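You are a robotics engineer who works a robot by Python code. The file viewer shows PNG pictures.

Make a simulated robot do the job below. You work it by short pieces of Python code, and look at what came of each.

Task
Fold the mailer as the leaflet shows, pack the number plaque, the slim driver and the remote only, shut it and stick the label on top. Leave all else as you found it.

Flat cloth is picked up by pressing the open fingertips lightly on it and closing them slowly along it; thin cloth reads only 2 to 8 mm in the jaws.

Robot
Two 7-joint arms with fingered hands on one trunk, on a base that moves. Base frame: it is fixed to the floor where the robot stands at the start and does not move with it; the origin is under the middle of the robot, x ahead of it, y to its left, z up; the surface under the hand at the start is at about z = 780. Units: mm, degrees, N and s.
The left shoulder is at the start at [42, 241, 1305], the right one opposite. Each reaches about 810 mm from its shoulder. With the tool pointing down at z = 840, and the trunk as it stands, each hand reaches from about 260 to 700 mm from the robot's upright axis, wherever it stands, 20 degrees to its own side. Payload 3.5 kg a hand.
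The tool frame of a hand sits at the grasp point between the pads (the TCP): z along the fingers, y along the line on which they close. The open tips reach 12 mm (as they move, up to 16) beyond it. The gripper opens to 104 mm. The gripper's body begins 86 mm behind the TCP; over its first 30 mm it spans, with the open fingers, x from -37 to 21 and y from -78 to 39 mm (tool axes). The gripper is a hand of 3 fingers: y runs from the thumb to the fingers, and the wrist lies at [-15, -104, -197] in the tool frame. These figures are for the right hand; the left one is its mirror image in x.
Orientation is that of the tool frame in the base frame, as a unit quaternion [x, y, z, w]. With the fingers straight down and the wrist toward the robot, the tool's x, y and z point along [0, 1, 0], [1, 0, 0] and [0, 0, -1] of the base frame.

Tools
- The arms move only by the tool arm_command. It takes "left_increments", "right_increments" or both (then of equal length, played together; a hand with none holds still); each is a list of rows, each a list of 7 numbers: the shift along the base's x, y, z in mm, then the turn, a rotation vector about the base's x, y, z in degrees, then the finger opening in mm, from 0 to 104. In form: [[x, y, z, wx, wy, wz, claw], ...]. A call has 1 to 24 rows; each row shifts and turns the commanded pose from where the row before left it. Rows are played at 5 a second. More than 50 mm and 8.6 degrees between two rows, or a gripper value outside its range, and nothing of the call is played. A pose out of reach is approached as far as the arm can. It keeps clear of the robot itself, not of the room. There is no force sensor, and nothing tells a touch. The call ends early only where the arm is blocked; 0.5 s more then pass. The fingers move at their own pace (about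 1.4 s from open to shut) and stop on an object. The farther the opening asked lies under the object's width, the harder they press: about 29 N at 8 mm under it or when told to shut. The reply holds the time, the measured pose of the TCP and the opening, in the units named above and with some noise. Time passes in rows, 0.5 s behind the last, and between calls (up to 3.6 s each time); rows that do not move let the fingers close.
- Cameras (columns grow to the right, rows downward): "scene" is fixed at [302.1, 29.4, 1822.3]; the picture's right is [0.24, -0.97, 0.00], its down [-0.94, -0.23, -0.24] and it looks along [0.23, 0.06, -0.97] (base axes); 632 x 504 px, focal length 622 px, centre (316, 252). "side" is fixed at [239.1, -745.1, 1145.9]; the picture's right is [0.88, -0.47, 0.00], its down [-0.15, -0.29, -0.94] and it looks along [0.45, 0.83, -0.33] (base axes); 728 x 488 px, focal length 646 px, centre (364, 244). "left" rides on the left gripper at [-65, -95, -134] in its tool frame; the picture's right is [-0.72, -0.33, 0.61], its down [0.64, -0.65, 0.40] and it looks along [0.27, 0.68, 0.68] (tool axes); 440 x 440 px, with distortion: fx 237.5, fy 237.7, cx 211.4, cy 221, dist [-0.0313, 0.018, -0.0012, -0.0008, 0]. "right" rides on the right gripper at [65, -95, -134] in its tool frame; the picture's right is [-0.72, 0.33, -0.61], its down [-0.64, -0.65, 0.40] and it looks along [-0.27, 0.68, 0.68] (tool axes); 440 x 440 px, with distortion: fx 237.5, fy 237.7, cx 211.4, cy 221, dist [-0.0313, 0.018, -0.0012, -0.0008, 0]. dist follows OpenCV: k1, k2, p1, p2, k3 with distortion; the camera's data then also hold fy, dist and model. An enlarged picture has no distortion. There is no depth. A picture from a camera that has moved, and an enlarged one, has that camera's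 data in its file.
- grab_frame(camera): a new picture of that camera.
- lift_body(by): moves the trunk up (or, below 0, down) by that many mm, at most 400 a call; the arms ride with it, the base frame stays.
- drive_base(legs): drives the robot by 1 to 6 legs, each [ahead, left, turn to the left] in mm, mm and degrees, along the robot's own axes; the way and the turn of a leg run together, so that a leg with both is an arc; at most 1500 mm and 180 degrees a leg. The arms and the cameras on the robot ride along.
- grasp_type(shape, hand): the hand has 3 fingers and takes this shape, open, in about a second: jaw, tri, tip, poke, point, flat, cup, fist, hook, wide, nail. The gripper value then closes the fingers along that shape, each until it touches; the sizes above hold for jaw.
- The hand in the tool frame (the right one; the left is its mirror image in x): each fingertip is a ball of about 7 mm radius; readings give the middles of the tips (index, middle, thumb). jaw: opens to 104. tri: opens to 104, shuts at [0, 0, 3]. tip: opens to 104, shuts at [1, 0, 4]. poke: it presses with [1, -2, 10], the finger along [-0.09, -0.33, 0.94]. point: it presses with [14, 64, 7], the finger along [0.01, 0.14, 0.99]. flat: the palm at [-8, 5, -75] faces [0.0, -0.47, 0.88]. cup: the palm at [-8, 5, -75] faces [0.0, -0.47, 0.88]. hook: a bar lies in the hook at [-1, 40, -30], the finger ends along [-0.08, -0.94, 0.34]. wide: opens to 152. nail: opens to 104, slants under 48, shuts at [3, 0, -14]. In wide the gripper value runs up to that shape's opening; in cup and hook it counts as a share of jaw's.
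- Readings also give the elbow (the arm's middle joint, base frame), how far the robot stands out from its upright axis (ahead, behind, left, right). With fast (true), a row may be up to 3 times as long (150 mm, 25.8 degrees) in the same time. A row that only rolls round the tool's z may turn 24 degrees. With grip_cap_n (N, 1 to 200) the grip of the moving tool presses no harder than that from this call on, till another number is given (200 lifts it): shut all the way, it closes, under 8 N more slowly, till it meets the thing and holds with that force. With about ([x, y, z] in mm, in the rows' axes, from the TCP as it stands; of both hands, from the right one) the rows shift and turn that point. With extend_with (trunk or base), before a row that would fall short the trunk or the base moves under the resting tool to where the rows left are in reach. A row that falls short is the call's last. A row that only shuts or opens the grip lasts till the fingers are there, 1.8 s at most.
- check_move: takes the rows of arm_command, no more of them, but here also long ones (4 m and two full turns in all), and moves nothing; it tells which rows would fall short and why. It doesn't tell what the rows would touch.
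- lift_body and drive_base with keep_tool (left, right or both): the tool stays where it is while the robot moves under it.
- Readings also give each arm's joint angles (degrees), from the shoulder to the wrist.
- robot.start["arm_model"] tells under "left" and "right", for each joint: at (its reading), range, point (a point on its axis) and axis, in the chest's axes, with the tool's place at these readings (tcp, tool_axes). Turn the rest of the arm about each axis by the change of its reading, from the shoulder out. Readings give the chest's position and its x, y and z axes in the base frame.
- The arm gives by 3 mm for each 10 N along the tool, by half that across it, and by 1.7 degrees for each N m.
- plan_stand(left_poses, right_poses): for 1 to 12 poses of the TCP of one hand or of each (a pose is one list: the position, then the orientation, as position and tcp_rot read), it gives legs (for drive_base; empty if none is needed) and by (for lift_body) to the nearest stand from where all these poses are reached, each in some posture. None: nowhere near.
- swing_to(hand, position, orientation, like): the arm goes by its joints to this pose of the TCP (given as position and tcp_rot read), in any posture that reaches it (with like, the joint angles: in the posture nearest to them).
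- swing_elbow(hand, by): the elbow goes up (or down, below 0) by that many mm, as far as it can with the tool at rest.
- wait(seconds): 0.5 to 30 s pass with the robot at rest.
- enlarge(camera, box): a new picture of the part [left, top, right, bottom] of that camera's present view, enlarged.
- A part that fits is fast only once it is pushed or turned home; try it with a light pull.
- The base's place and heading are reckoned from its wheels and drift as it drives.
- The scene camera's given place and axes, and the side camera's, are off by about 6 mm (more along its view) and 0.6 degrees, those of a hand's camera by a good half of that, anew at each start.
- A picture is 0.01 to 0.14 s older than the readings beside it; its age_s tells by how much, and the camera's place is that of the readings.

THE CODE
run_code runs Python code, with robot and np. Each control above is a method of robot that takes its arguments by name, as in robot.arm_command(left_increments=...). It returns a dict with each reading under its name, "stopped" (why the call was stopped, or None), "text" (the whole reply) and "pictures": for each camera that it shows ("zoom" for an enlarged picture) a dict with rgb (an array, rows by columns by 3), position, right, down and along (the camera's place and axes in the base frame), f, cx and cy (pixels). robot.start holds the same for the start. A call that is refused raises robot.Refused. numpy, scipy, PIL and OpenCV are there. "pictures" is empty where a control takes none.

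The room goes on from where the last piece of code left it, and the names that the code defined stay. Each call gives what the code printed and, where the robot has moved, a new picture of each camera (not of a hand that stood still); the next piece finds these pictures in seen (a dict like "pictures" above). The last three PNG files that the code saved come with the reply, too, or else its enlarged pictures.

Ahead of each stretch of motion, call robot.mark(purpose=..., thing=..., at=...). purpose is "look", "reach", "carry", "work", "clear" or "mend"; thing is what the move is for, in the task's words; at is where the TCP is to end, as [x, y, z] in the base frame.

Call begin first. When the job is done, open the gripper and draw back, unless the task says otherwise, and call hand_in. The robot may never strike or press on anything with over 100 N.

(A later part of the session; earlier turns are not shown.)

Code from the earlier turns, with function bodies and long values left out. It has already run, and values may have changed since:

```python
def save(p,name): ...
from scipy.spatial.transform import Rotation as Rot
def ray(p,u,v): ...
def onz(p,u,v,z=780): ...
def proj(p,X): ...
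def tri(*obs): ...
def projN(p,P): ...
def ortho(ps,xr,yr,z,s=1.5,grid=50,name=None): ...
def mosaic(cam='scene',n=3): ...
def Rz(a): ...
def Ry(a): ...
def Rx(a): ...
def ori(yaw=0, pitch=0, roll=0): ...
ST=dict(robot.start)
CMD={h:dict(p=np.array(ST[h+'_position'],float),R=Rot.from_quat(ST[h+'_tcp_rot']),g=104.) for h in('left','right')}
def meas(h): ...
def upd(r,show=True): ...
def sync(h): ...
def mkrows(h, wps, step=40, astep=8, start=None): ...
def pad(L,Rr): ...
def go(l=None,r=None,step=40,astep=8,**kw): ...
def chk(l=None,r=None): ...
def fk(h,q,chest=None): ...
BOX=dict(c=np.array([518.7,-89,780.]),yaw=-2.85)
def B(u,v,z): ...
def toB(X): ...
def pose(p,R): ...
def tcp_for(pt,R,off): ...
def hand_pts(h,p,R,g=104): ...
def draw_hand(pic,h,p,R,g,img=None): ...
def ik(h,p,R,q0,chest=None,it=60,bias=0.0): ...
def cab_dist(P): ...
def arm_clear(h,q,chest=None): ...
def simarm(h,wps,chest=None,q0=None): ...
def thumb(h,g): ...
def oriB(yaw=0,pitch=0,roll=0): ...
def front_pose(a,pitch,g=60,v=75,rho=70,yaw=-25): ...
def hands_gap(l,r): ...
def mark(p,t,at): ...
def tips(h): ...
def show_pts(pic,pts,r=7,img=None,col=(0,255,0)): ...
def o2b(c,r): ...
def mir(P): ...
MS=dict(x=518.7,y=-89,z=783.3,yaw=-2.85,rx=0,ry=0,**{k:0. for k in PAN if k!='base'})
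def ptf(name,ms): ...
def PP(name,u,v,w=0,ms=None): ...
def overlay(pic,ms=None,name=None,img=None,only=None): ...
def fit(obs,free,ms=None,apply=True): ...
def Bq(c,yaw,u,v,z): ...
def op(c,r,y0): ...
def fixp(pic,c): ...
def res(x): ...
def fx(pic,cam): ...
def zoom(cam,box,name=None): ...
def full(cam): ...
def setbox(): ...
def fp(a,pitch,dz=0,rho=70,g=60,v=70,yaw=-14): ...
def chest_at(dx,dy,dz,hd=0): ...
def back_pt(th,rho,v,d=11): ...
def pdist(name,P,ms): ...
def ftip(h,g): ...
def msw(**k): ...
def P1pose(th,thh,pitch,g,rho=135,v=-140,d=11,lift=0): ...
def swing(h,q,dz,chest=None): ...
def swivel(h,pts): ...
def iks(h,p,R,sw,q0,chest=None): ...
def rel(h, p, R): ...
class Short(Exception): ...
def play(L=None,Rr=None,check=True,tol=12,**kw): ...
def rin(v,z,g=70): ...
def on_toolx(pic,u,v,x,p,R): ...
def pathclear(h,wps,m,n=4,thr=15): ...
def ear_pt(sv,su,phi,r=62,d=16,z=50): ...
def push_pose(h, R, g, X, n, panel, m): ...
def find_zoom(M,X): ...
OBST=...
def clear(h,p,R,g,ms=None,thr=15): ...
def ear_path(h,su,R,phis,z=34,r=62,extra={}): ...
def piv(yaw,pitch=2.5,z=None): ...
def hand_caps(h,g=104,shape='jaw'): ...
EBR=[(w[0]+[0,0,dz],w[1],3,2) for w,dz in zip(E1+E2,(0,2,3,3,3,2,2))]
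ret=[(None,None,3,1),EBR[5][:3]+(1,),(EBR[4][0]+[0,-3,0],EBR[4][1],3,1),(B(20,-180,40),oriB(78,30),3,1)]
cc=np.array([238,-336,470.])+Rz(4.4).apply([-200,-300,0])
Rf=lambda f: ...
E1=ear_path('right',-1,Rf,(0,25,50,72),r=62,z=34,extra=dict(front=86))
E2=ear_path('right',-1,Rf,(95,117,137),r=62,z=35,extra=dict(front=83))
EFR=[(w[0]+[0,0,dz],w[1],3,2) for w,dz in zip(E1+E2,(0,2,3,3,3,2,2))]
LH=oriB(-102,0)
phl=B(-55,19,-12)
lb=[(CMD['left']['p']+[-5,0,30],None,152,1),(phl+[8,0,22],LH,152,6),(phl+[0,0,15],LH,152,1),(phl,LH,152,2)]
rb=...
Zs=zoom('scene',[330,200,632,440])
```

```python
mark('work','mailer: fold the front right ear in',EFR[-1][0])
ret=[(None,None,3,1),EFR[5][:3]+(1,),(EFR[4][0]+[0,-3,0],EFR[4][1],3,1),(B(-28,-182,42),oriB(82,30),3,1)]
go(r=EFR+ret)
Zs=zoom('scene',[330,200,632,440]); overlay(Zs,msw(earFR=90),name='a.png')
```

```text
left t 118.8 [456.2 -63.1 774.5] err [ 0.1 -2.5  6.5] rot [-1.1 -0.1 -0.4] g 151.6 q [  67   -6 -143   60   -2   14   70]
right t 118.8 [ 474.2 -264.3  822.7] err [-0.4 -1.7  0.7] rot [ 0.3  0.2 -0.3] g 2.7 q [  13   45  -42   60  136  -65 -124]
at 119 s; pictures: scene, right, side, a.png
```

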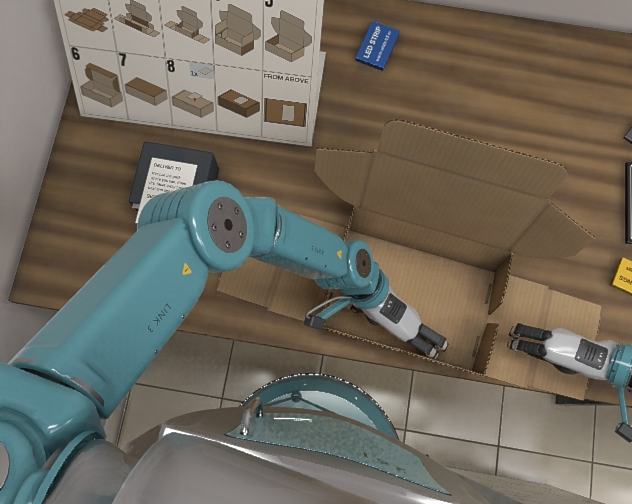

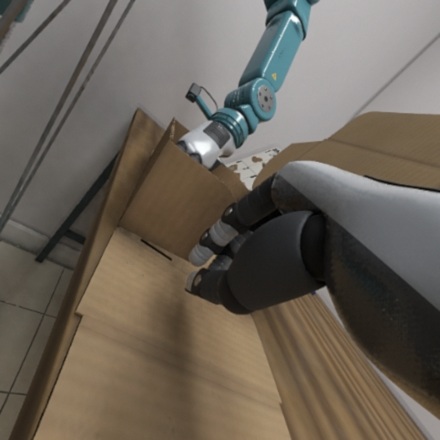

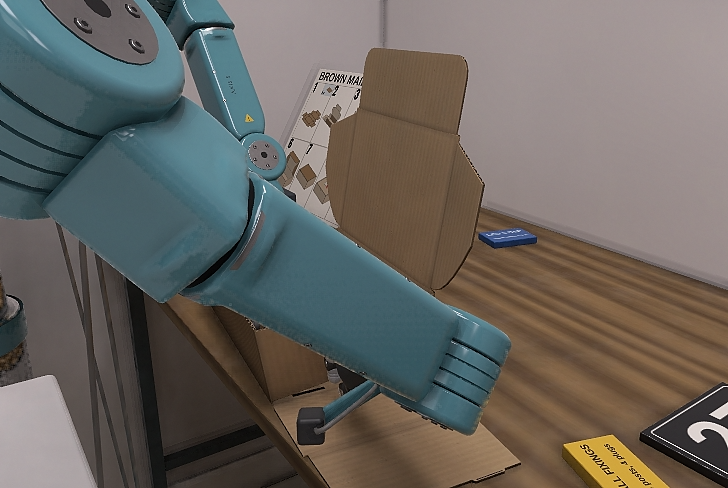

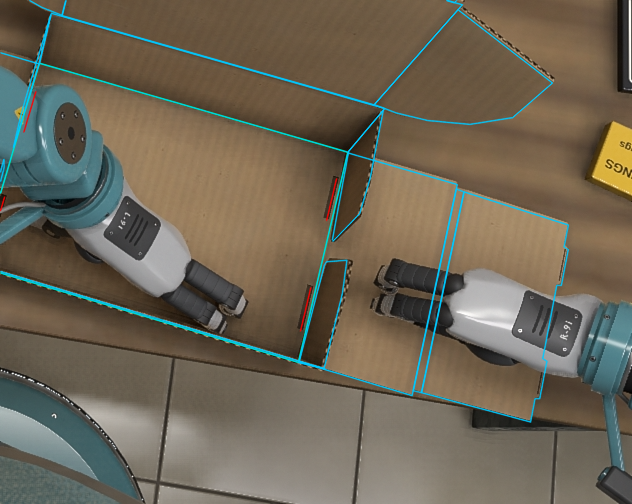

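```python
MS.update(earFR=89,front=83.5)
tc=np.array([388.5,-10,765.])+Rz(4.44).apply([350,0,0]); OBST['tabletop']=(tuple(tc),(350,640,15),4.44)
TWl=np.array([0,-84,-14.]); thl=tips('left')[2].copy(); print(thl)
def pivl(yaw,pitch=2.5,z=787.0):
    R=ori(yaw,pitch); X=np.array([thl[0],thl[1]+2,z]); return (X-R.apply(TWl),R,152,1)
y0=BOX['yaw']-102
LS=[pivl(y0-d) for d in(0,2.5,5,7.5)]
dth=-5.2; c0=np.array([MS['x'],MS['y'],0])-[thl[0],thl[1],0]; c1=Rz(dth).apply(c0)+[thl[0],thl[1],0]
M2=msw(x=c1[0],y=c1[1],yaw=MS['yaw']+dth)
def oriM(m,yaw,pitch=0): return ori(m['yaw']+yaw,pitch)
def side_pose(h,m,a,b,c,pitch,g,u=-62,s=66,dn=11,dt=0,tip='thumb'):
    S=h[0].upper(); sv=1 if h=='left' else -1
    mm=dict(m); mm.update({'side'+S:a,'strip'+S:b,'inner'+S:c})
    X=PP('inner'+S,u,sv*(228.5+s),-dn,mm); R=oriM(m,-90*sv,pitch)
    off=np.array([0,-(7+g/2),2.5]) if tip=='thumb' else ftip(h,g)
    return (X-R.apply(off),R,g),mm
A1=[]
for a,b,pt,dn in((0,0,33,24),(14,4,33,16),(30,8,30,12),(48,11,24,11),(66,14,15,11),(84,16,5,11)):
    w,mm=side_pose('right',M2,a,b,b,pt,50,u=-64,s=68,dn=dn); A1.append(w); print(a,w[0],clear('right',*w,mm,thr=10))
w0,_=side_pose('right',M2,0,0,0,33,50,u=-64,s=104,dn=24); print(w0[0],clear('right',*w0,M2,thr=10))
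pre=[(w0[0]+[12,20,62],w0[1],50,3),(w0[0]+[0,0,25],w0[1],50,2),w0+(1,)]
pathclear('right',[w[:3] for w in pre],M2,thr=8)
simarm('right',pre+A1)
chk(l=LS,r=pre+A1)
```

```text
[477.8  18.5 788.4]
0 [ 401.6 -344.6  778.8] TABLETOP/m3 6 table/t3 -28 innerR/t2-_9 innerR/t3-_7 innerR/i3+2 innerR/m3+2 innerR/t1+9 stripR/i3+10
14 [ 401.9 -342.6  837.5] innerR/t2-_10 innerR/t3-_8
30 [ 405.2 -318.1  891.5] innerR/t2-_6 innerR/t3-_4
48 [ 411.  -274.8  931.9] innerR/t2-_1 innerR/t3-0
66 [ 418.3 -219.8  952.1] innerR/t3-0 innerR/t2-4
84 [ 425.9 -163.   951.4] innerR/t3-0 innerR/t2-9
[ 396.9 -380.3  778.8] TABLETOP/m3 6 table/t3 -28 innerR/i3+2 innerR/m3+2
   [ -98. -298.   33.] table/t3 6 innerR/t3+6
   [-101. -303.   24.] table/t3 -3 innerR/t3+7
   [-101. -303.   18.] TABLETOP/t3 18 table/t3 -10 innerR/t3-7
   [-101. -303.   11.] TABLETOP/t3 18 table/t3 -16
   [-101. -303.    5.] TABLETOP/m3 12 table/t3 -22
   [-101. -303.   -1.] TABLETOP/m3 6 table/t3 -28 innerR/i3+2 innerR/m3+2
right [ 408.9 -360.3  840.8] res 0.0 [   8   52  -38   50  142  -83 -135] elbow [ 224.2 -468.7 1151. ] cab 60
right [ 396.9 -380.3  803.8] res 0.8 [  23   39  -42   11  134 -100 -150] elbow [ 288.6 -414.  1120.9] cab 54
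right [ 396.9 -380.3  778.8] res 14.0 [  20   38  -38   14  131  -96 -150] elbow [ 280.7 -412.2 1116. ] cab 46
right [ 401.6 -344.6  778.8] res 1.7 [  22   34  -39   11  130  -95 -150] elbow [ 290.8 -395.2 1108.4] cab 52
right [ 401.9 -342.6  837.5] res 0.0 [   3   51  -32   56  138  -81 -133] elbow [ 208.4 -466.6 1145.9] cab 51
right [ 405.2 -318.1  891.5] res 0.1 [  -7   63  -28   81  142  -66 -123] elbow [ 183.5 -502.  1193.2] cab 91
right [ 411.  -274.8  931.9] res 0.0 [  -9   71  -29  102  137  -49 -110] elbow [ 186.7 -521.5 1233.2] cab 140
right [ 418.3 -219.8  952.1] res 0.0 [  5  72 -41 117 111 -38 -78] elbow [ 210.3 -521.9 1237.6] cab 181
right [ 425.9 -163.   951.4] res 0.0 [ 18  61 -50 125  75 -47 -40] elbow [ 246.2 -493.9 1192.5] cab 186
right hand would fall short: row 6, 7 (row 6: the arm is stretched; short by 26.0 mm and 0.0 degrees; another posture of the arm reaches the last pose; with extend_with the robot looks for a place from which the rows are in reach)
left fingertips at the last pose, as now bent (base frame): [[410.0, -131.0, 794.0], [425.0, -139.0, 793.0], [478.0, 21.0, 788.0]]
right fingertips at the last pose, as now bent (base frame): [[421.0, -155.0, 948.0], [438.0, -158.0, 949.0], [425.0, -173.0, 948.0]]
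at 119 s; pictures: scene, side
```

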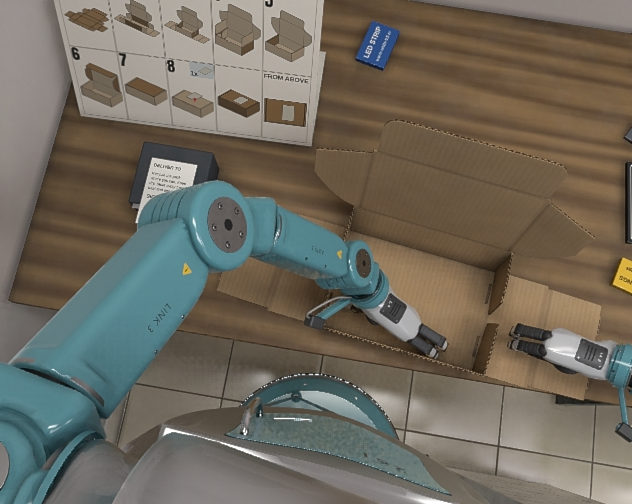

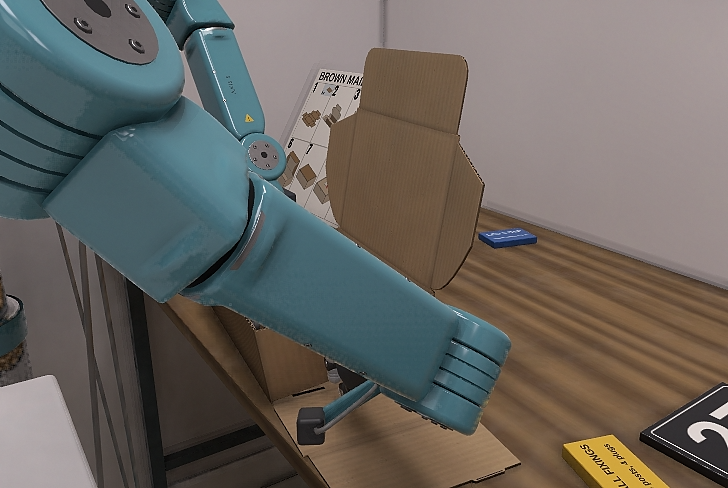

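```python
def touch_pose(h,m,a,b,c,pitch,g,u=-64,s=68,parts=(6,7),tip='thumb',gap=0):
    # place the tip at s on the inner wall and back it off along the normal till those parts just touch
    nm='inner'+h[0].upper()
    for dn in np.arange(6,70,.5):
        w,mm=side_pose(h,m,a,b,c,pitch,g,u,s,dn,tip=tip); H=hand_pts(h,*w); H=H[np.isin(H[:,4],parts)]
        d,sg=pdist(nm,H[:,:3],mm)
        if (d-H[:,3]).min()>gap and sg[0]<0:
            Rp,tp=ptf(nm,mm); L=Rp.inv().apply(H[:,:3]-tp)
            if not np.any((sg>0)&(np.abs(L[:,1])<314)&(np.abs(L[:,0])<81)): return w,mm,dn
    return w,mm,dn
CHn=(np.array(ST['chest position']),Rot.from_matrix(np.array(ST['chest axes']).T))
A1=[]
for a,b,pt,g in((0,0,46,70),(14,4,42,70),(30,8,35,66),(48,11,26,60),(66,14,16,54),(84,16,5,50)):
    w,mm,dn=touch_pose('right',M2,a,b,b,pt,g,s=70); A1.append(w); print(a,dn,w[0],clear('right',*w,mm,thr=10))
w0=(A1[0][0]+Rz(M2['yaw']).apply([0,-24,0]),A1[0][1],70); print(clear('right',*w0,M2,thr=12))
pre=[(w0[0]+[8,10,66],w0[1],70,4),w0+(2,)]
pathclear('right',[w[:3] for w in pre],M2,thr=6)
for dz in(-80,-110):
    print(dz); simarm('right',pre+A1,(CHn[0]+[-dz*.16,0,dz],Ry(-dz*.026)*CHn[1]))
```

```text
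0 40.0 [ 401.6 -344.7  775.2] TABLETOP/t3 11 table/t3 -44 innerR/t2-0 innerR/t1+3
14 26.5 [ 401.7 -344.3  838.9] innerR/t2-0 innerR/t3-3
30 19.0 [ 405.  -319.7  894.9] innerR/t2-0 innerR/t3-2
48 12.0 [ 411.3 -272.5  936.6] innerR/t2-0 innerR/t3-1
66 11.0 [ 418.6 -217.9  955.2] innerR/t3-0 innerR/t2-5
84 11.0 [ 426.  -162.1  953.2] innerR/t3-0 innerR/t2-9
TABLETOP/m3 15 table/t3 -44 innerR/i3+12 innerR/m3+12
   [ -44. -207.   47.] TABLETOP/t3 14 
   [ -94. -283.   45.] TABLETOP/t3 14 innerR/t3+2 table/t3 5
   [ -96. -286.   28.] TABLETOP/t3 11 table/t3 -11 innerR/t3-_5
   [ -98. -288.   12.] TABLETOP/t3 13 table/t3 -28 innerR/t2-6
   [-100. -291.   -5.] TABLETOP/m3 15 table/t3 -44
-80
right [ 406.4 -358.5  841.2] res 0.1 [   0   60  -31   61  154  -91 -134] elbow [ 209.2 -493.3 1098.9] cab 20
right [ 398.4 -368.5  775.2] res 0.3 [  17   44  -38   24  143 -107 -145] elbow [ 268.1 -436.6 1045.7] cab 14
right [ 401.6 -344.7  775.2] res 0.0 [  11   46  -36   38  145  -99 -141] elbow [ 243.3 -447.3 1048.9] cab 2
right [ 401.7 -344.3  838.9] res 0.0 [  -5   63  -29   70  154  -82 -133] elbow [ 197.4 -502.3 1113.1] cab 24
right [ 405.  -319.7  894.9] res 0.3 [ -17   80  -23   95  162  -63 -130] elbow [ 196.1 -534.6 1193.9] cab 85
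right [ 411.3 -272.5  936.6] res 5.3 [  -6   93  -35  116  162  -42 -123] elbow [ 219.3 -542.2 1260.3] cab 145
right [ 418.6 -217.9  955.2] res 0.3 [ -4  86 -24 131 119 -35 -73] elbow [ 217.2 -540.  1227.3] cab 179
right [ 426.  -162.1  953.2] res 0.0 [ 17  64 -35 138  78 -58 -30] elbow [ 252.  -504.  1126.8] cab 130
-110
right [ 406.4 -358.5  841.2] res 0.1 [  -5   66  -27   70  159  -87 -133] elbow [ 201.2 -510.2 1097.3] cab 17
right [ 398.4 -368.5  775.2] res 0.1 [   6   53  -33   46  149  -98 -138] elbow [ 228.8 -471.8 1041.3] cab -10
right [ 401.6 -344.7  775.2] res 0.0 [   3   54  -32   54  150  -92 -137] elbow [ 218.8 -474.4 1043.3] cab -13
right [ 401.7 -344.3  838.9] res 0.2 [ -10   69  -26   79  159  -79 -133] elbow [ 194.2 -517.7 1113.2] cab 23
right [ 405.  -319.7  894.9] res 56.8 [ -24   90  -21  100  162  -62 -137] elbow [ 219.7 -541.7 1213.3] cab 91
right [ 411.3 -272.5  936.6] res 4.7 [  23   97  -60  121  162  -43 -120] elbow [ 210.5 -542.4 1251.5] cab 143
right [ 418.6 -217.9  955.2] res 0.1 [ 20  92 -45 135 126 -33 -74] elbow [ 222.6 -542.3 1232.5] cab 181
right [ 426.  -162.1  953.2] res 0.2 [ 30  71 -44 141  83 -54 -25] elbow [ 270.5 -517.9 1135.6] cab 140
at 119 s; pictures: none, as the robot has not moved
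```

```python
A1=[]
for a,b,pt,g,s in((0,0,39,78,73),(13,4,39,74,71),(29,8,34,66,68),(48,11,26,60,68),(66,14,16,54,68),(84,16,5,50,68)):
    w,mm,dn=touch_pose('right',M2,a,b,b,pt,g,s=s,u=-66); A1.append(w); print(a,dn,w[0],clear('right',*w,mm,thr=10))
w0=(A1[0][0]+Rz(M2['yaw']).apply([-32,-4,0]),A1[0][1],78); print(clear('right',*w0,M2,thr=12))
pre=[(w0[0]+[14,30,85],w0[1],78,4),(w0[0]+[0,5,45],w0[1],78,2),w0+(2,)]
pathclear('right',[w[:3] for w in pre],M2,thr=6)
for dz in(-55,):
    print(dz); simarm('right',pre+A1,(CHn[0]+[-dz*.16,0,dz],Ry(-dz*.026)*CHn[1]))
```

```text
0 44.5 [ 400.1 -340.6  769.7] TABLETOP/m3 8 table/t3 -49 innerR/t1+_0 innerR/t2-0 innerR/i3+5 innerR/m3+5 stripR/i3+5 stripR/m3+5
13 28.0 [ 399.8 -342.9  834.6] innerR/t2-0 innerR/t3-3
29 20.0 [ 402.9 -319.8  889.7] innerR/t2-0 innerR/t3-2
48 12.0 [ 409.4 -271.6  934.8] innerR/t2-0 innerR/t3-1
66 11.0 [ 416.6 -217.8  953.2] innerR/t3-0 innerR/t2-5
84 11.0 [ 423.9 -162.7  951.4] innerR/t3-0 innerR/t2-9
CABINET/cam 6 table/t3 -49 innerR/m3+5 stripR/m3+6 sideR/m3+10
   [ -51. -195.   50.] TABLETOP/t3 16 
   [-125. -246.   55.] CABINET/cam 14 
   [-128. -253.   45.] CABINET/cam 10 
   [-132. -259.   35.] CABINET/cam 6 table/t3 -4
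   [-131. -260.   23.] CABINET/cam 6 table/t3 -15
   [-131. -262.   12.] CABINET/cam 6 table/t3 -26
   [-131. -263.    1.] CABINET/cam 6 table/t3 -38
   [-131. -264.  -10.] CABINET/cam 6 table/t3 -49 innerR/m3+5
-55
right [ 381.9 -310.4  854.7] res 0.0 [ -11   65  -29   81  154  -71 -133] elbow [ 180.5 -507.7 1148.5] cab 32
right [ 367.9 -335.4  814.7] res 0.0 [  -7   59  -32   66  150  -80 -138] elbow [ 185.4 -489.8 1118.6] cab 4
right [ 367.9 -340.4  769.7] res 0.0 [   2   49  -36   47  145  -88 -143] elbow [ 210.5 -457.5 1079.8] cab -12
right [ 400.1 -340.6  769.7] res 0.2 [  10   46  -37   40  142  -91 -141] elbow [ 238.8 -445.3 1072. ] cab 10
right [ 399.8 -342.9  834.6] res 0.3 [  -2   60  -32   66  150  -81 -133] elbow [ 200.6 -492.4 1122.5] cab 31
right [ 402.9 -319.8  889.7] res 0.0 [ -12   73  -27   90  155  -65 -128] elbow [ 189.5 -525.4 1188.1] cab 80
right [ 409.4 -271.6  934.8] res 0.1 [ -15   85  -26  112  154  -44 -118] elbow [ 205.2 -539.7 1247. ] cab 140
right [ 416.6 -217.8  953.2] res 0.0 [  1  81 -32 127 116 -36 -74] elbow [ 213.3 -535.8 1227.4] cab 177
right [ 423.9 -162.7  951.4] res 0.2 [ 18  64 -41 134  76 -54 -33] elbow [ 248.8 -504.  1152.4] cab 155
at 119 s; pictures: none, as the robot has not moved
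```

```python
def sup_pose(m,a,b,c,pitch,g,u=-68,s=54,thh=8,gap=0):
    mm=dict(m); mm.update(sideR=a,stripR=b,innerR=c); R=Rz(m['yaw'])*Ry(-thh)*ori(-90,pitch)
    for dn in np.arange(6,70,.5):
        p=PP('innerR',u,-(228.5+s),-dn,mm)-R.apply(ftip('right',g)); H=hand_pts('right',p,R,g); H=H[H[:,4]<6]
        d,sg=pdist('innerR',H[:,:3],mm); Rp,tp=ptf('innerR',mm); L=Rp.inv().apply(H[:,:3]-tp)
        if (d-H[:,3]).min()>gap and not np.any((sg>0)&(np.abs(L[:,1])<314)&(np.abs(L[:,0])<81)): break
    return (p,R,g),mm,dn
SEQ=((0,0,-72,84),(14,4,-68,84),(30,8,-62,84),(48,11,-55,84),(66,14,-50,84),(86,16,-46,84),(92,27,-44,84),(92,37,-42,84))
A1=[]
for a,b,pt,g in SEQ:
    w,mm,dn=sup_pose(M2,a,b,b,pt,g,s=56+8*min(1,a/60)); A1.append(w); print(a,b,dn,w[0],clear('right',*w,mm,thr=12))
w1=(A1[0][0]+[0,0,-9],A1[0][1],84); w0=(w1[0]+Rz(M2['yaw']).apply([0,-50,0]),A1[0][1],84)
roll=[(B(-30,-240,110),oriB(45,10),60),(B(-35,-310,120),oriB(-15,-15),84),(w0[0]+[12,5,85],Rz(M2['yaw'])*Ry(-8)*ori(-70,-55),84),(w0[0]+[0,0,30],w0[1],84),w0,w1]
pathclear('right',roll,M2,thr=10); simarm('right',roll+A1)
chk(l=LS,r=roll+A1)
```

```text
0 0 18.0 [ 393.3 -345.1  812.9] TABLETOP/i3 4 table/m2 -25 innerR/i2-0 innerR/i1-3 innerR/m2-4 innerR/i3-6 innerR/m1-8 innerR/m3-8
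14 4 12.5 [ 394.  -341.2  864. ] innerR/i3-0 innerR/m3-3 innerR/i2-6 innerR/m2-8 innerR/i1-11
30 8 12.0 [ 397.3 -318.1  912.4] innerR/i3-0 innerR/m3-2 innerR/i2-11
48 11 11.5 [ 403.4 -275.3  953.3] innerR/i3-0 innerR/m3-1
66 14 11.0 [ 411.1 -220.6  977.2] innerR/m3-0 innerR/i3-0
86 16 11.5 [ 419.6 -158.9  980. ] innerR/m3-0 innerR/i3-1
92 27 11.5 [ 425.  -119.9  961.8] innerR/m3-0 innerR/i3-2
92 37 11.5 [ 427.2 -105.2  941.3] innerR/m3-0 innerR/i3-2 innerR/m2-11
   [-110. -318.   54.] TABLETOP/i3 16 table/m2 -4 innerR/i3+9
   [-110. -318.   46.] TABLETOP/i3 14 table/m2 -12 innerR/i3-9
   [-110. -318.   39.] TABLETOP/i3 14 table/m2 -19
   [-110. -318.   31.] TABLETOP/i3 14 table/m2 -27
   [-110. -318.   24.] TABLETOP/i3 14 table/m2 -34
   [-109. -305.   24.] TABLETOP/i3 12 table/m2 -34
   [-108. -293.   24.] TABLETOP/i3 9 table/m2 -34
   [-107. -280.   24.] TABLETOP/i3 6 table/m2 -34
   [-106. -268.   24.] TABLETOP/i3 4 table/m2 -34 innerR/i2-9 innerR/i1-9
right [ 470.1 -320.4  890. ] res 0.2 [ 15  79 -65 108 130  -2 -76] elbow [ 214.5 -530.7 1265.8] cab 128
right [ 462.2 -390.2  900. ] res 218.7 [  67   82 -110  130  162   57  -90] elbow [ 241.9 -534.9 1307.3] cab 199
right [ 398.7 -389.7  888.9] res 361.5 [ 49  95 -91 134 162  42 -63] elbow [ 185.  -543.1 1343.2] cab 205
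right [ 386.7 -394.7  833.9] res 0.3 [ 20  75 -83  77 162 -33  29] elbow [ 217.6 -524.4 1246.5] cab 34
right [ 386.7 -394.7  803.9] res 0.2 [ 17  69 -80  69 162 -36  27] elbow [ 221.1 -511.7 1216.7] cab 22
right [ 393.3 -345.1  803.9] res 0.0 [ 19  69 -84  78 158 -26  33] elbow [ 226.  -511.3 1217.4] cab 32
right [ 393.3 -345.1  812.9] res 0.2 [ 20  71 -84  81 157 -25  34] elbow [ 224.8 -515.2 1225.5] cab 34
right [ 394.  -341.2  864. ] res 0.2 [ 33  81 -95  98 140 -17  54] elbow [ 219.5 -533.5 1279.2] cab 69
right [ 397.3 -318.1  912.4] res 0.1 [  48   88 -104  116   83  -18  115] elbow [ 204.9 -540.8 1315. ] cab 123
right [ 403.4 -275.3  953.3] res 0.0 [  52   89 -100  132   52  -36  151] elbow [ 206.7 -541.  1319.3] cab 177
right [ 411.1 -220.6  977.2] res 0.0 [ 55  79 -97 141  44 -56 169] elbow [ 248.9 -530.9 1291.6] cab 214
right [ 419.6 -158.9  980. ] res 3.0 [ 25  58 -61 142  40 -85 170] elbow [ 265.6 -482.8 1183.9] cab 187
right [ 425.  -119.9  961.8] res 0.3 [ 23  45 -61 137  33 -94 170] elbow [ 277.9 -436.1 1134.7] cab 140
right [ 427.2 -105.2  941.3] res 0.3 [ 23  40 -63 133  29 -96 170] elbow [ 282.  -414.6 1118.4] cab 125
every row is in reach
left fingertips at the last pose, as now bent (base frame): [[410.0, -131.0, 794.0], [425.0, -139.0, 793.0], [478.0, 21.0, 788.0]]
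right fingertips at the last pose, as now bent (base frame): [[434.0, -110.0, 934.0], [417.0, -109.0, 932.0], [428.0, -98.0, 945.0]]
at 119 s; pictures: scene, side
```

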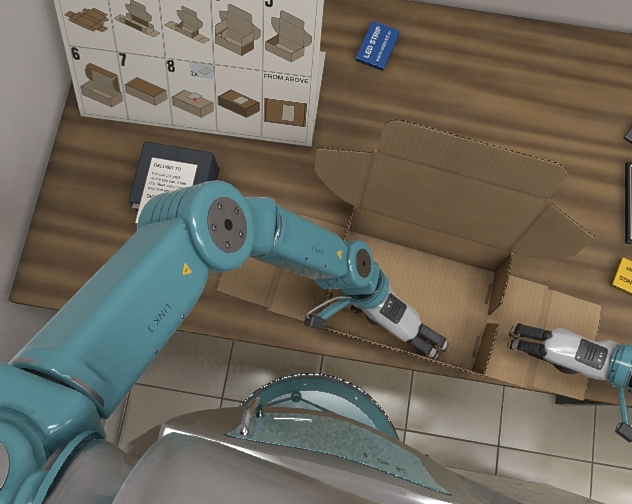

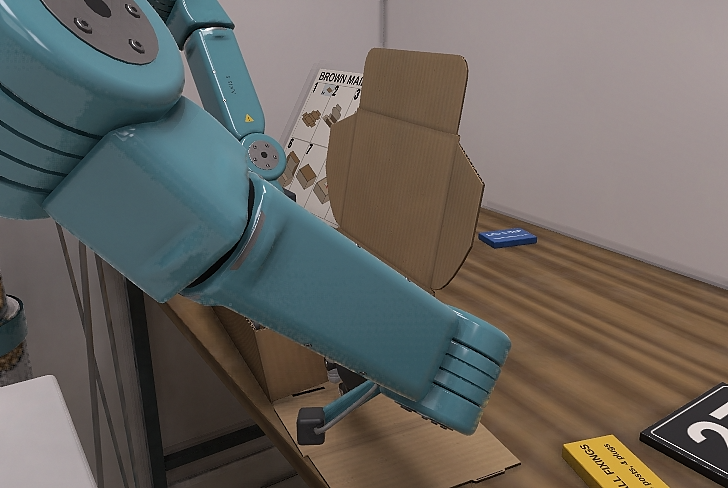

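```python
def dense(h,wps,step=30,astep=8):
    p,R=CMD[h]['p'],CMD[h]['R']; out=[]
    for w in wps:
        p2=p if w[0] is None else np.array(w[0]); R2=R if w[1] is None else w[1]; rv=(R2*R.inv()).as_rotvec()
        n=max(1,int(np.ceil(np.linalg.norm(p2-p)/step)),int(np.ceil(np.degrees(np.linalg.norm(rv))/astep)))
        for t in np.linspace(1/n,1,n): out.append((p+(p2-p)*t,Rot.from_rotvec(rv*t)*R,t==1))
        p,R=p2,R2
    return out
def simarm(h,wps,chest=None,q0=None):
    q=np.array(ST[h+'_joint angles'] if q0 is None else q0,float); cm=1e9;em=0
    for p,R,last in dense(h,wps):
        q,e=ik(h,p,R,q,chest,it=15); c,el=arm_clear(h,q,chest); cm=min(cm,c);em=max(em,e)
        if last: print(h,p,'res %.1f'%em,np.round(q).astype(int),'elbow',el,'cab %.0f'%cm); cm=1e9;em=0
    return q
roll=[(B(-25,-215,115),oriB(62,-2),50),(B(-20,-270,130),oriB(15,-18),84),(B(-40,-315,125),oriB(-35,-38),84)]
pathclear('right',roll,MS,thr=10); simarm('right',roll+[(w0[0]+[12,5,85],Rz(M2['yaw'])*Ry(-8)*ori(-75,-60),84),w0,w1]+A1)
LS=[pivl(y0-d) for d in(0,2.5,5,7,8.5)]
mark('work','mailer: turn it so the right flap overhangs',LS[-1][0])
go(l=[(None,None,152,3)]+LS,r=roll)
Zs=zoom('scene',[330,200,632,440]); overlay(Zs,M2,name='a.png'); print(ST['right_elbow'],ST['left_elbow'])
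```

```text
right [ 476.2 -295.7  895. ] res 0.2 [ 26  72 -64 108  82 -30 -37] elbow [ 242.1 -519.3 1243.7] cab 98
right [ 478.9 -350.8  910. ] res 0.3 [ 24  73 -56 114  48 -52  35] elbow [ 238.8 -521.8 1248.7] cab 187
right [ 457.  -394.9  905. ] res 0.0 [ 25  72 -52 101  68 -67  64] elbow [ 243.1 -520.  1246.2] cab 209
right [ 398.7 -389.7  888.9] res 0.1 [  3  85 -53  99 107 -33  72] elbow [ 201.5 -538.7 1297.3] cab 128
right [ 386.7 -394.7  803.9] res 0.0 [ -4  65 -47  69 138 -41  40] elbow [ 185.8 -504.6 1197.7] cab 21
right [ 393.3 -345.1  803.9] res 0.0 [ -2  65 -52  78 132 -32  49] elbow [ 189.1 -505.  1198.7] cab 24
right [ 393.3 -345.1  812.9] res 0.3 [ -3  67 -52  81 132 -31  50] elbow [ 188.8 -509.5 1207.1] cab 34
right [ 394.  -341.2  864. ] res 0.3 [  0  80 -57  98 124 -22  67] elbow [ 195.5 -532.4 1266.7] cab 49
right [ 397.3 -318.1  912.4] res 0.2 [  8  88 -63 116  83 -20 114] elbow [ 199.8 -540.7 1311.9] cab 96
right [ 403.4 -275.3  953.3] res 0.0 [ 11  89 -59 132  53 -37 150] elbow [ 203.1 -541.  1316.4] cab 150
right [ 411.1 -220.6  977.2] res 0.1 [ 17  77 -56 141  45 -62 162] elbow [ 221.4 -528.9 1262.2] cab 189
right [ 419.6 -158.9  980. ] res 5.7 [ 23  57 -58 142  40 -86 169] elbow [ 261.4 -481.1 1179.3] cab 183
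right [ 425.  -119.9  961.8] res 0.4 [ 23  45 -61 137  33 -94 170] elbow [ 278.  -436.1 1134.8] cab 140
right [ 427.2 -105.2  941.3] res 0.3 [ 23  40 -63 133  29 -96 170] elbow [ 282.  -414.6 1118.4] cab 125
left t 123.1 [445.2 -56.4 776.4] err [ 0.3  0.9 -0.3] rot [ 0.4 -0.5  0.2] g 151.5 q [  66   -5 -140   60  -13   20   71]
right t 123.1 [ 457.3 -395.9  903.9] err [ 0.3 -1.  -1.1] rot [-0.4  0.3 -0.3] g 85.1 q [ 25  72 -52 100  67 -67  64]
[244.3, -520.7, 1246.4] [443.5, 197.4, 1196.3]
at 123 s; pictures: scene, right, left, side, a.png
```

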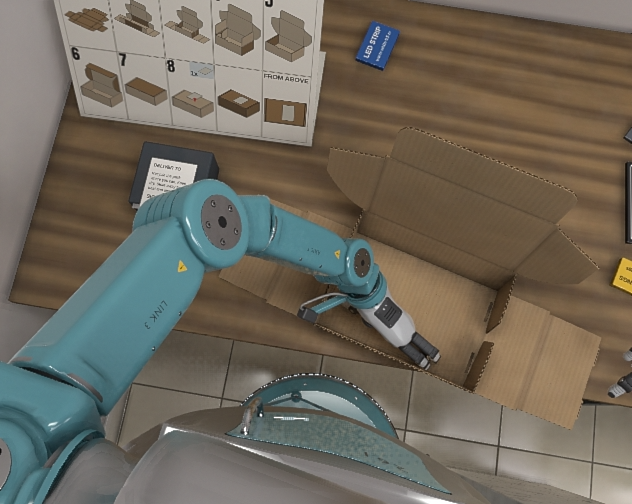

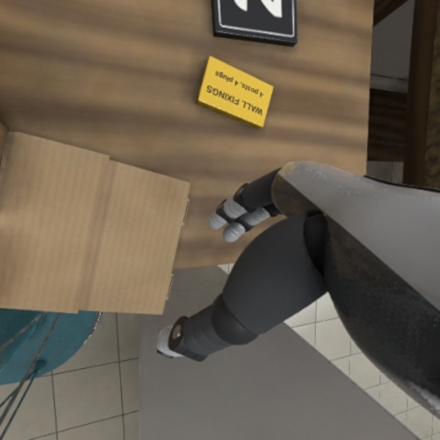

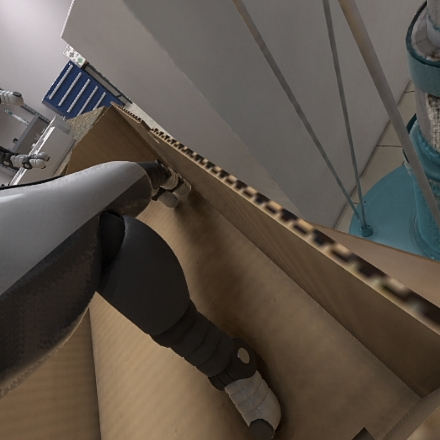

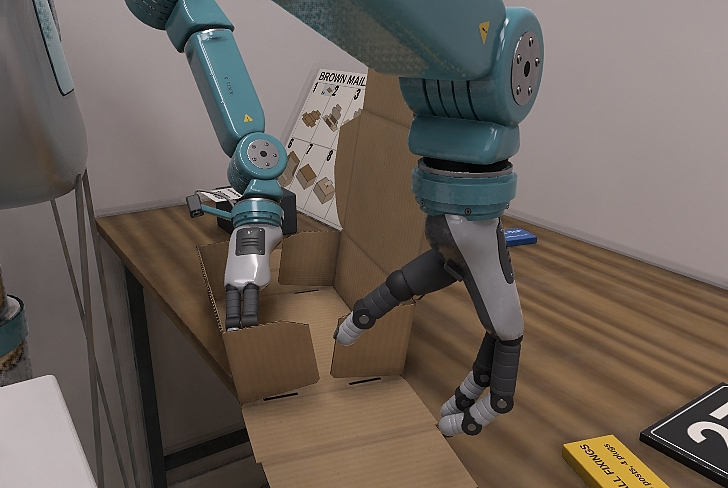

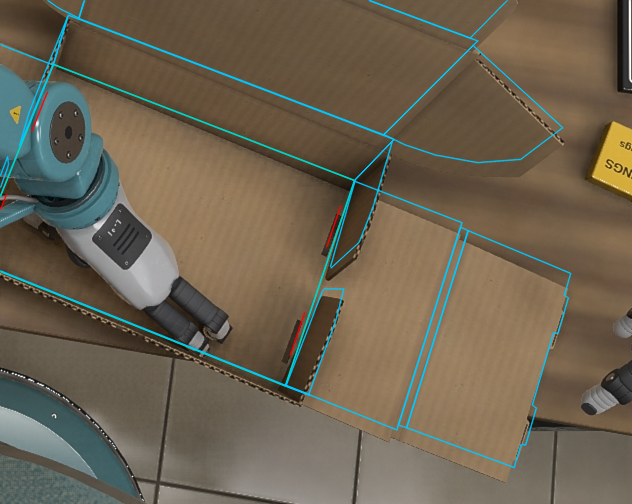

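```python
Fr=full('right'); Zn=zoom('side',[180,210,480,488],'b.png'); Fd=full('side')
MS.update(M2)
obs=[(Zs,(568,286),('innerR',80.6,-314.5)),(Zs,(507,481),('innerR',-80.6,-314.5)),(Zs,(325,253),('base',28,-127)),(Zs,(285,364),('base',-64,-127)),(Zs,(564,143),('flapR',309,-200.7)),(Zs,(301,405),('front',-174.7,-131)),(Fr,(190,183),('innerR',80.6,-314.5)),(Fr,(163,315),('innerR',-80.6,-314.5)),(Fr,(109,155),('sideR',87.4,-222)),(Fd,(381,378),('base',64,-127)),(Fd,(349,383),('base',28,-127)),(Fd,(297,390),('base',-28,-127)),(Fd,(263,395),('base',-64,-127))]
fit(obs,['x','y','yaw','front','back']); setbox(); overlay(Zn,name='b.png')
print('table edge',onz(Fr,180,270,780),onz(Fr,225,266,780),PP('innerR',-80.6,-314.5))
M2=dict(MS)
def sup_pose(m,a,b,c,pitch,g,u=-68,s=54,thh=8,gap=0,yaw=-90):
    mm=dict(m); mm.update(sideR=a,stripR=b,innerR=c); R=Rz(m['yaw'])*Ry(-thh)*ori(yaw,pitch)
    for dn in np.arange(6,70,.5):
        p=PP('innerR',u,-(228.5+s),-dn,mm)-R.apply(ftip('right',g)); H=hand_pts('right',p,R,g); H=H[H[:,4]<6]
        d,sg=pdist('innerR',H[:,:3],mm); Rp,tp=ptf('innerR',mm); L=Rp.inv().apply(H[:,:3]-tp)
        if (d-H[:,3]).min()>gap and not np.any((sg>0)&(np.abs(L[:,1])<314)&(np.abs(L[:,0])<81)): break
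    return (p,R,g),mm,dn
SEQ=((0,0,-72,84,6),(14,4,-70,84,6),(30,8,-66,84,6),(48,11,-62,84,6),(66,14,-60,84,8),(86,16,-58,84,10),(92,27,-56,84,12),(92,37,-54,84,14))
A1=[]
for a,b,pt,g,thh in SEQ:
    w,mm,dn=sup_pose(M2,a,b,b,pt,g,u=-68,s=56+8*min(1,a/60),thh=thh); A1.append(w); print(a,b,dn,w[0],clear('right',*w,mm,thr=12)[:70])
w1=(A1[0][0]+[0,0,-8],A1[0][1],84); w0=(w1[0]+Rz(M2['yaw']).apply([0,-50,0]),A1[0][1],84)
ap=[(w0[0]+[15,0,80],Rz(M2['yaw'])*Ry(-6)*ori(-78,-62),84),(w0[0]+[0,0,30],w0[1],84),w0,w1]
q0=np.array(ST['right_joint angles'])
for sw in(50,30):
    q,e=iks('right',*meas('right'),sw,q0); print(sw,np.round(q),fk('right',q)[2][3]); simarm('right',ap+A1,q0=q)
```

```text
{'x': 497.8, 'y': -83.3, 'yaw': -9.3, 'front': 82.2, 'back': 79.2} res mm [1.8 1.5 1.8 2.1 1.8 0.6 0.9 2.3 0.8 0.1 0.9 3.5 4.8]
table edge [ 419.9 -399.8  780. ] [ 423.8 -458.3  780. ] [ 367.6 -380.7  783.3]
0 0 17.5 [ 384.3 -341.   813.5] TABLETOP/i3 14 table/m2 -24 innerR/i2-0 innerR/m2-3 innerR/i1-3 innerR
14 4 12.0 [ 384.8 -338.6  865.1] innerR/i3-0 innerR/m3-2 innerR/i2-6 innerR/m2-8 innerR/i1-12
30 8 12.0 [ 388.3 -317.2  913.8] innerR/i3-0 innerR/m3-2 innerR/i2-12
48 11 11.5 [ 395.1 -276.7  956.1] innerR/i3-0 innerR/m3-1
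66 14 11.0 [ 402.2 -223.9  981.5] innerR/m3-0 innerR/i3-0
86 16 11.5 [ 410.7 -163.4  985.5] innerR/m3-0 innerR/i3-2
92 27 12.0 [ 415.7 -124.4  967.8] innerR/m3-0 innerR/i3-3
92 37 12.5 [ 416.9 -109.3  948. ] innerR/m3-0 innerR/i3-4 innerR/m2-8 innerR/i2-12
50 [ -1.  40.   2. 100.  41. -97.  43.] [ 200.4 -435.7 1115.1]
right [ 391.3 -390.4  885.5] res 0.0 [-18  26  31  97  56 -97  64] elbow [ 114.2 -386.2 1089.7] cab 82
right [ 376.3 -390.4  835.5] res 0.1 [-17  22  35  80  62 -90  57] elbow [ 116.  -366.8 1079. ] cab 20
right [ 376.3 -390.4  805.5] res 0.0 [-14  22  33  72  61 -87  52] elbow [ 129.9 -366.3 1075.6] cab 0
right [ 384.3 -341.   805.5] res 0.0 [-16  16  30  81  58 -85  58] elbow [ 116.6 -337.5 1066.7] cab 0
right [ 384.3 -341.   813.5] res 0.1 [-17  16  31  83  58 -86  59] elbow [ 113.2 -337.7 1067.6] cab 5
right [ 384.8 -338.6  865.1] res 0.0 [-21  16  33  98  58 -92  68] elbow [  92.6 -337.9 1073.8] cab 25
right [ 388.3 -317.2  913.8] res 0.0 [-24  15  33 114  56 -98  80] elbow [  78.9 -331.3 1076.4] cab 67
right [ 395.1 -276.7  956.1] res 0.0 [ -24   13   28  129   50 -103   92] elbow [  79.2 -320.5 1072.9] cab 79
right [ 402.2 -223.9  981.5] res 0.0 [ -23   10   20  139   42 -106  101] elbow [  83.7 -299.  1065.7] cab 78
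right [ 410.7 -163.4  985.5] res 10.1 [ -21    5    5  142   27 -105  107] elbow [  89.2 -269.2 1059.2] cab 80
right [ 415.7 -124.4  967.8] res 4.5 [-22   2  -6 141  15 -99 108] elbow [  83.  -248.  1059.9] cab 92
right [ 416.9 -109.3  948. ] res 0.0 [-24   1 -11 138   8 -93 109] elbow [  72.7 -239.8 1063.6] cab 108
30 [   2.   26.   14.  100.   26. -106.   29.] [ 209.4 -377.  1076.6]
right [ 391.3 -390.4  885.5] res 0.0 [  -7   12   45   97   37 -111   50] elbow [ 158.4 -322.6 1055.1] cab 60
right [ 376.3 -390.4  835.5] res 0.1 [  -6   11   52   80   43 -104   47] elbow [ 159.3 -317.3 1053.6] cab 18
right [ 376.3 -390.4  805.5] res 0.0 [ -4  12  51  72  42 -98  43] elbow [ 167.2 -322.3 1054.4] cab -0
right [ 384.3 -341.   805.5] res 0.0 [ -6   4  48  81  39 -98  47] elbow [ 158.  -283.  1046.7] cab 0
right [ 384.3 -341.   813.5] res 0.1 [ -7   4  48  83  40 -99  48] elbow [ 155.9 -281.6 1046.6] cab 6
right [ 384.8 -338.6  865.1] res 0.0 [  -9    2   49   98   40 -108   55] elbow [ 145.  -270.7 1046.5] cab 23
right [ 388.3 -317.2  913.8] res 1.5 [ -11   -1   46  114   39 -113   65] elbow [ 132.8 -256.5 1047.2] cab 54
right [ 395.1 -276.7  956.1] res 2.6 [ -17    2   35  129   41 -113   82] elbow [ 107.6 -265.8 1053.4] cab 76
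right [ 402.2 -223.9  981.5] res 0.8 [ -18    0   24  139   35 -113   91] elbow [ 100.7 -248.9 1054.2] cab 88
right [ 410.7 -163.4  985.5] res 9.8 [ -20   -5    9  142   21 -110   96] elbow [  95.3 -215.7 1056.6] cab 102
right [ 415.7 -124.4  967.8] res 4.4 [ -23   -8   -1  141   10 -102   97] elbow [  81.  -195.1 1063.9] cab 130
right [ 416.9 -109.3  948. ] res 0.0 [-26  -9  -6 138   4 -94  97] elbow [  67.4 -187.9 1070.5] cab 151
at 123 s; pictures: b.png
```

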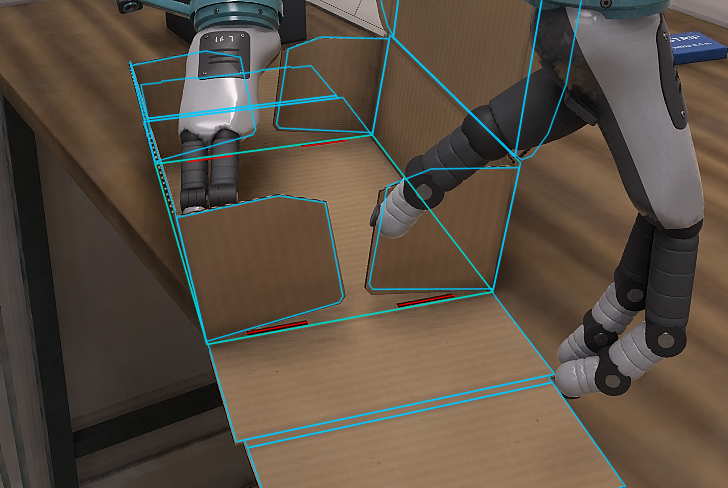

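```python
SEQ=((0,0,-72,84,-5),(14,4,-70,84,-8),(30,8,-67,84,-12),(48,11,-65,84,-16),(66,14,-64,84,-20),(86,16,-63,84,-22),(92,26,-62,84,-22),(92,34,-60,84,-22))
A1=[]
for a,b,pt,g,thh in SEQ:
    w,mm,dn=sup_pose(M2,a,b,b,pt,g,u=-64,s=56+8*min(1,a/60),thh=thh); A1.append(w); print(a,b,dn,w[0],clear('right',*w,mm,thr=12)[:70])
w1=(A1[0][0]+[0,0,-8],A1[0][1],84); w0=(w1[0]+Rz(M2['yaw']).apply([0,-50,0]),A1[0][1],84)
ap=[(w0[0]+[12,0,80],Rz(M2['yaw'])*Ry(5)*ori(-78,-62),84),(w0[0]+[0,0,30],w0[1],84),w0,w1]
print('now',swivel('right',fk('right',q0)[2])); simarm('right',ap+A1)
for sw in(60,):
    q,e=iks('right',*meas('right'),sw,q0); print(sw,np.round(q),fk('right',q)[2][3]); simarm('right',ap+A1,q0=q)
```

```text
0 0 16.5 [ 397.3 -343.2  814.1] TABLETOP/i3 10 table/i2 -23 innerR/m2-0 innerR/i2-1 innerR/i1-4 innerR
14 4 12.5 [ 400.  -341.2  863.8] innerR/m3-0 innerR/i3-3 innerR/m2-7 innerR/i2-9
30 8 12.5 [ 406.4 -321.3  912.2] innerR/m3-0 innerR/i3-3
48 11 12.0 [ 415.6 -283.   954.5] innerR/m3-0 innerR/i3-2
66 14 11.0 [ 427.  -231.1  979.4] innerR/i3-0 innerR/m3-1
86 16 12.5 [ 437.9 -172.6  983.8] innerR/i3-0 innerR/m3-3
92 26 13.0 [ 443.7 -136.   968.8] innerR/i3-0 innerR/m3-5 innerR/i2-11
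92 34 13.5 [ 445.7 -122.4  954.1] innerR/i3-0 innerR/m3-6 innerR/i2-8
now 96.71390706076853
right [ 401.2 -392.5  886.1] res 0.0 [  8  79 -51  89 109 -52  77] elbow [ 210.5 -531.1 1267.3] cab 146
right [ 389.2 -392.5  836.1] res 0.2 [  1  70 -49  74 128 -49  62] elbow [ 199.1 -515.9 1222.1] cab 67
right [ 389.2 -392.5  806.1] res 0.1 [  3  64 -49  66 126 -51  59] elbow [ 203.9 -500.6 1193. ] cab 49
right [ 397.3 -343.2  806.1] res 0.0 [  4  64 -53  75 120 -44  69] elbow [ 205.9 -500.4 1192.9] cab 53
right [ 397.3 -343.2  814.1] res 0.2 [  4  66 -53  78 121 -44  70] elbow [ 204.9 -504.5 1199.9] cab 62
right [ 400.  -341.2  863.8] res 0.0 [  6  75 -54  90 117 -44  83] elbow [ 207.4 -524.3 1244.5] cab 83
right [ 406.4 -321.3  912.2] res 0.1 [ 12  80 -55 102 109 -48 100] elbow [ 212.2 -533.  1275.8] cab 130
right [ 415.6 -283.   954.5] res 0.1 [ 18  81 -54 112 102 -56 117] elbow [ 220.1 -533.2 1280.1] cab 181
right [ 427.  -231.1  979.4] res 0.0 [ 24  74 -52 117  97 -66 133] elbow [ 240.6 -522.3 1252.6] cab 216
right [ 437.9 -172.6  983.8] res 0.0 [ 30  63 -54 118  91 -72 145] elbow [ 271.9 -497.4 1212.8] cab 213
right [ 443.7 -136.   968.8] res 0.0 [ 32  55 -57 116  85 -74 151] elbow [ 291.8 -473.4 1185.7] cab 192
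right [ 445.7 -122.4  954.1] res 0.0 [ 33  51 -59 114  81 -75 153] elbow [ 302.1 -459.  1173.1] cab 182
60 [ -0.  48.  -5. 100.  48. -92.  48.] [ 202.4 -461.2 1139.7]
right [ 401.2 -392.5  886.1] res 0.0 [-14  39  18  89  65 -97  74] elbow [ 146.  -434.5 1116.7] cab 100
right [ 389.2 -392.5  836.1] res 0.1 [-14  33  21  74  69 -90  69] elbow [ 140.2 -410.5 1099.1] cab 42
right [ 389.2 -392.5  806.1] res 0.1 [-10  32  19  66  68 -87  64] elbow [ 156.3 -405.6 1093.5] cab 26
right [ 397.3 -343.2  806.1] res 0.0 [-13  27  17  76  65 -85  71] elbow [ 142.1 -384.7 1082.8] cab 24
right [ 397.3 -343.2  814.1] res 0.1 [-13  27  17  78  65 -86  72] elbow [ 138.2 -386.1 1084.2] cab 29
right [ 400.  -341.2  863.8] res 0.0 [-16  30  19  90  66 -94  84] elbow [ 127.4 -398.1 1093.5] cab 46
right [ 406.4 -321.3  912.2] res 0.0 [ -16   32   18  102   66 -102   98] elbow [ 131.1 -405.7 1097.6] cab 81
right [ 415.6 -283.   954.5] res 0.0 [ -11   32   15  112   67 -110  112] elbow [ 151.1 -403.8 1092.9] cab 96
right [ 427.  -231.1  979.4] res 0.2 [  -4   32    5  117   69 -113  127] elbow [ 182.4 -401.2 1089.1] cab 90
right [ 437.9 -172.6  983.8] res 0.3 [   2   28   -6  118   67 -113  138] elbow [ 212.7 -380.9 1078.9] cab 82
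right [ 443.7 -136.   968.8] res 0.0 [   5   25  -12  116   62 -111  140] elbow [ 224.5 -359.2 1070. ] cab 73
right [ 445.7 -122.4  954.1] res 0.0 [   6   23  -16  114   58 -110  140] elbow [ 230.8 -350.  1067.2] cab 70
at 123 s; pictures: none, as the robot has not moved
```

```python
LH=oriB(-48,0); phl=B(4,53,-13)
lb=[(CMD['left']['p']+[5,0,20],None,152,1),(phl+[0,0,26],LH,152,8),(phl+[0,0,16],LH,152,1),(phl,LH,152,2)]
pathclear('left',[w[:3] for w in lb[1:3]],MS,thr=5); simarm('left',lb)
mark('reach','mailer: under the right side flap; left hand holds the base',w1[0])
go(l=lb,r=[ap[0]+(6,),ap[1]+(2,),ap[2]+(2,),(None,None,84,1),ap[3]+(3,)])
print([toB(x) for x in tips('left')],[toB(x) for x in tips('right')])
Zr=full('right'); overlay(Zr,name='a.png')
```

```text
[-41.  26.   1.] TABLETOP/t3 4 base/t3+1 table/t3 4 base/m3+5 base/i3+5
   [-26.  35.   5.] TABLETOP/t3 9 
   [-11.  44.   9.] TABLETOP/t3 14 
   [ 4. 53.  8.] TABLETOP/i3 12 
   [ 4. 53.  6.] TABLETOP/i3 10 
   [ 4. 53.  3.] TABLETOP/i3 8 base/i3+4 base/m3+4
left [449.9 -57.3 796.7] res 0.0 [  70   -4 -140   64  -12   20   73] elbow [ 452.4  203.1 1210.4] cab 411
left [510.2 -31.6 793. ] res 0.0 [  68    5 -135   78    5  -24   91] elbow [ 451.   246.2 1202.6] cab 409
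left [510.2 -31.6 783. ] res 0.0 [  66    4 -134   75    4  -23   91] elbow [ 446.4  243.8 1194.1] cab 408
left [510.2 -31.6 767. ] res 0.0 [  63    4 -134   71    2  -21   91] elbow [ 438.1  239.6 1180.7] cab 407
left t 127.6 [513.3 -34.1 773.9] err [ 3.1 -2.5  6.9] rot [-0.7 -1.   0. ] g 151.5 q [  61    6 -128   72    4  -22   83]
right t 127.6 [ 397.  -344.   805.3] err [-0.3 -0.8 -0.8] rot [-0.1  0.3 -0.1] g 85.1 q [  5  64 -53  75 120 -44  69]
[array([ 58. , -13.8,   9.6]), array([71.7, -4.2,  9.3]), array([-49.3, 113.5,   8.5])] [array([ -55.2, -285.2,  -23.2]), array([ -73.3, -285.4,  -21. ]), array([ -54.3, -255.2,   71.7])]
at 128 s; pictures: scene, right, left, side, a.png
```

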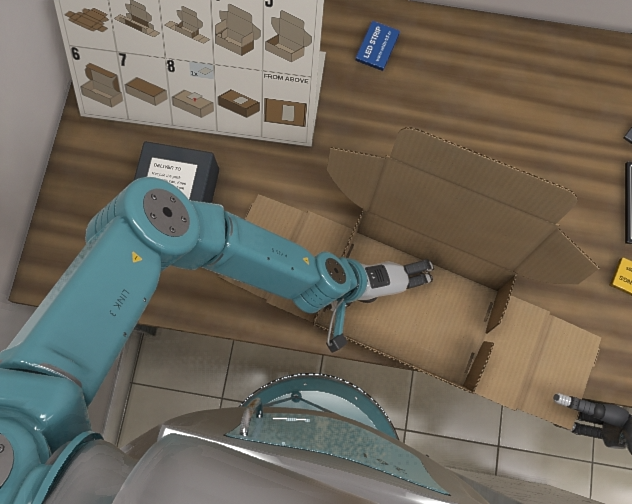

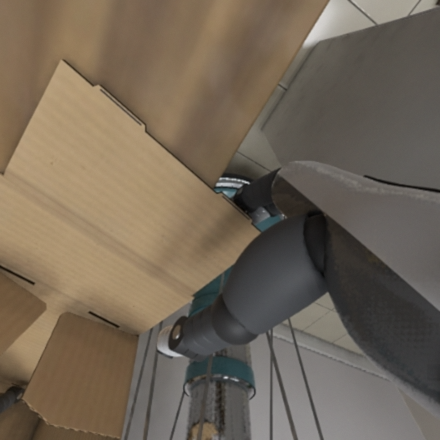

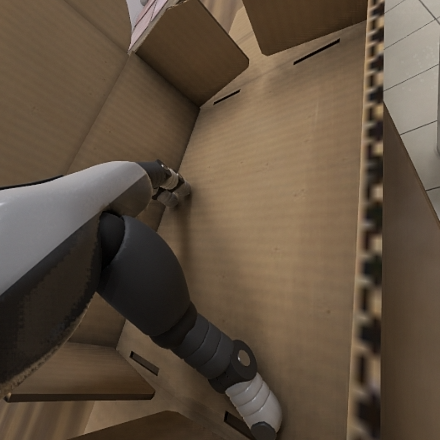

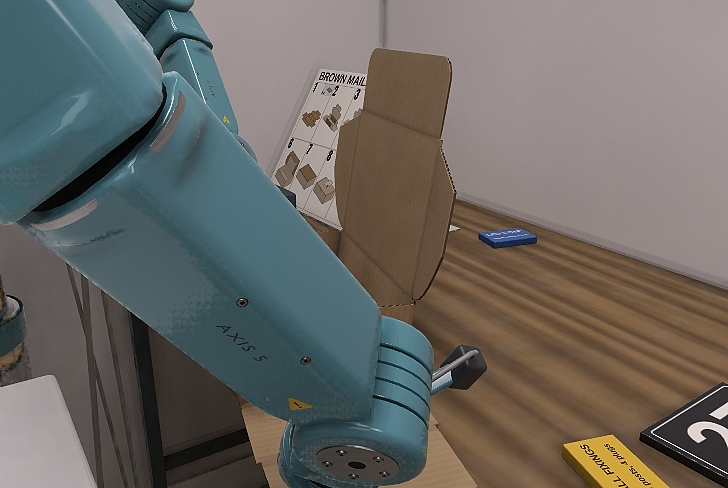

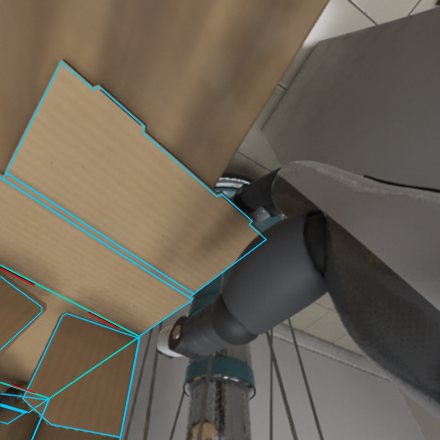

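```python
mark('work','mailer: fold the right side wall up',A1[5][0])
go(r=[A1[0]+(1,)]+[w+(2,) for w in A1[1:5]])
Zs=zoom('scene',[380,230,632,440]); mm=msw(sideR=66,stripR=14,innerR=14); overlay(Zs,mm,name='a.png'); Zl=zoom('left',[100,0,440,200]); overlay(Zl,mm,name='b.png'); Fr=full('right'); overlay(Fr,mm,name='c.png');
```

```text
left t 129.9 [512.  -35.  773.3] err [ 1.8 -3.4  6.3] rot [-0.7 -1.  -0.1] g 151.5 q [  62    6 -128   72    4  -22   83]
right t 129.9 [ 427.6 -232.4  979.6] err [ 0.6 -1.3  0.2] rot [-0.   0.2 -0.1] g 84.9 q [ 24  73 -51 116  97 -67 133]
at 130 s; pictures: scene, right, side, a.png, b.png, c.png
```

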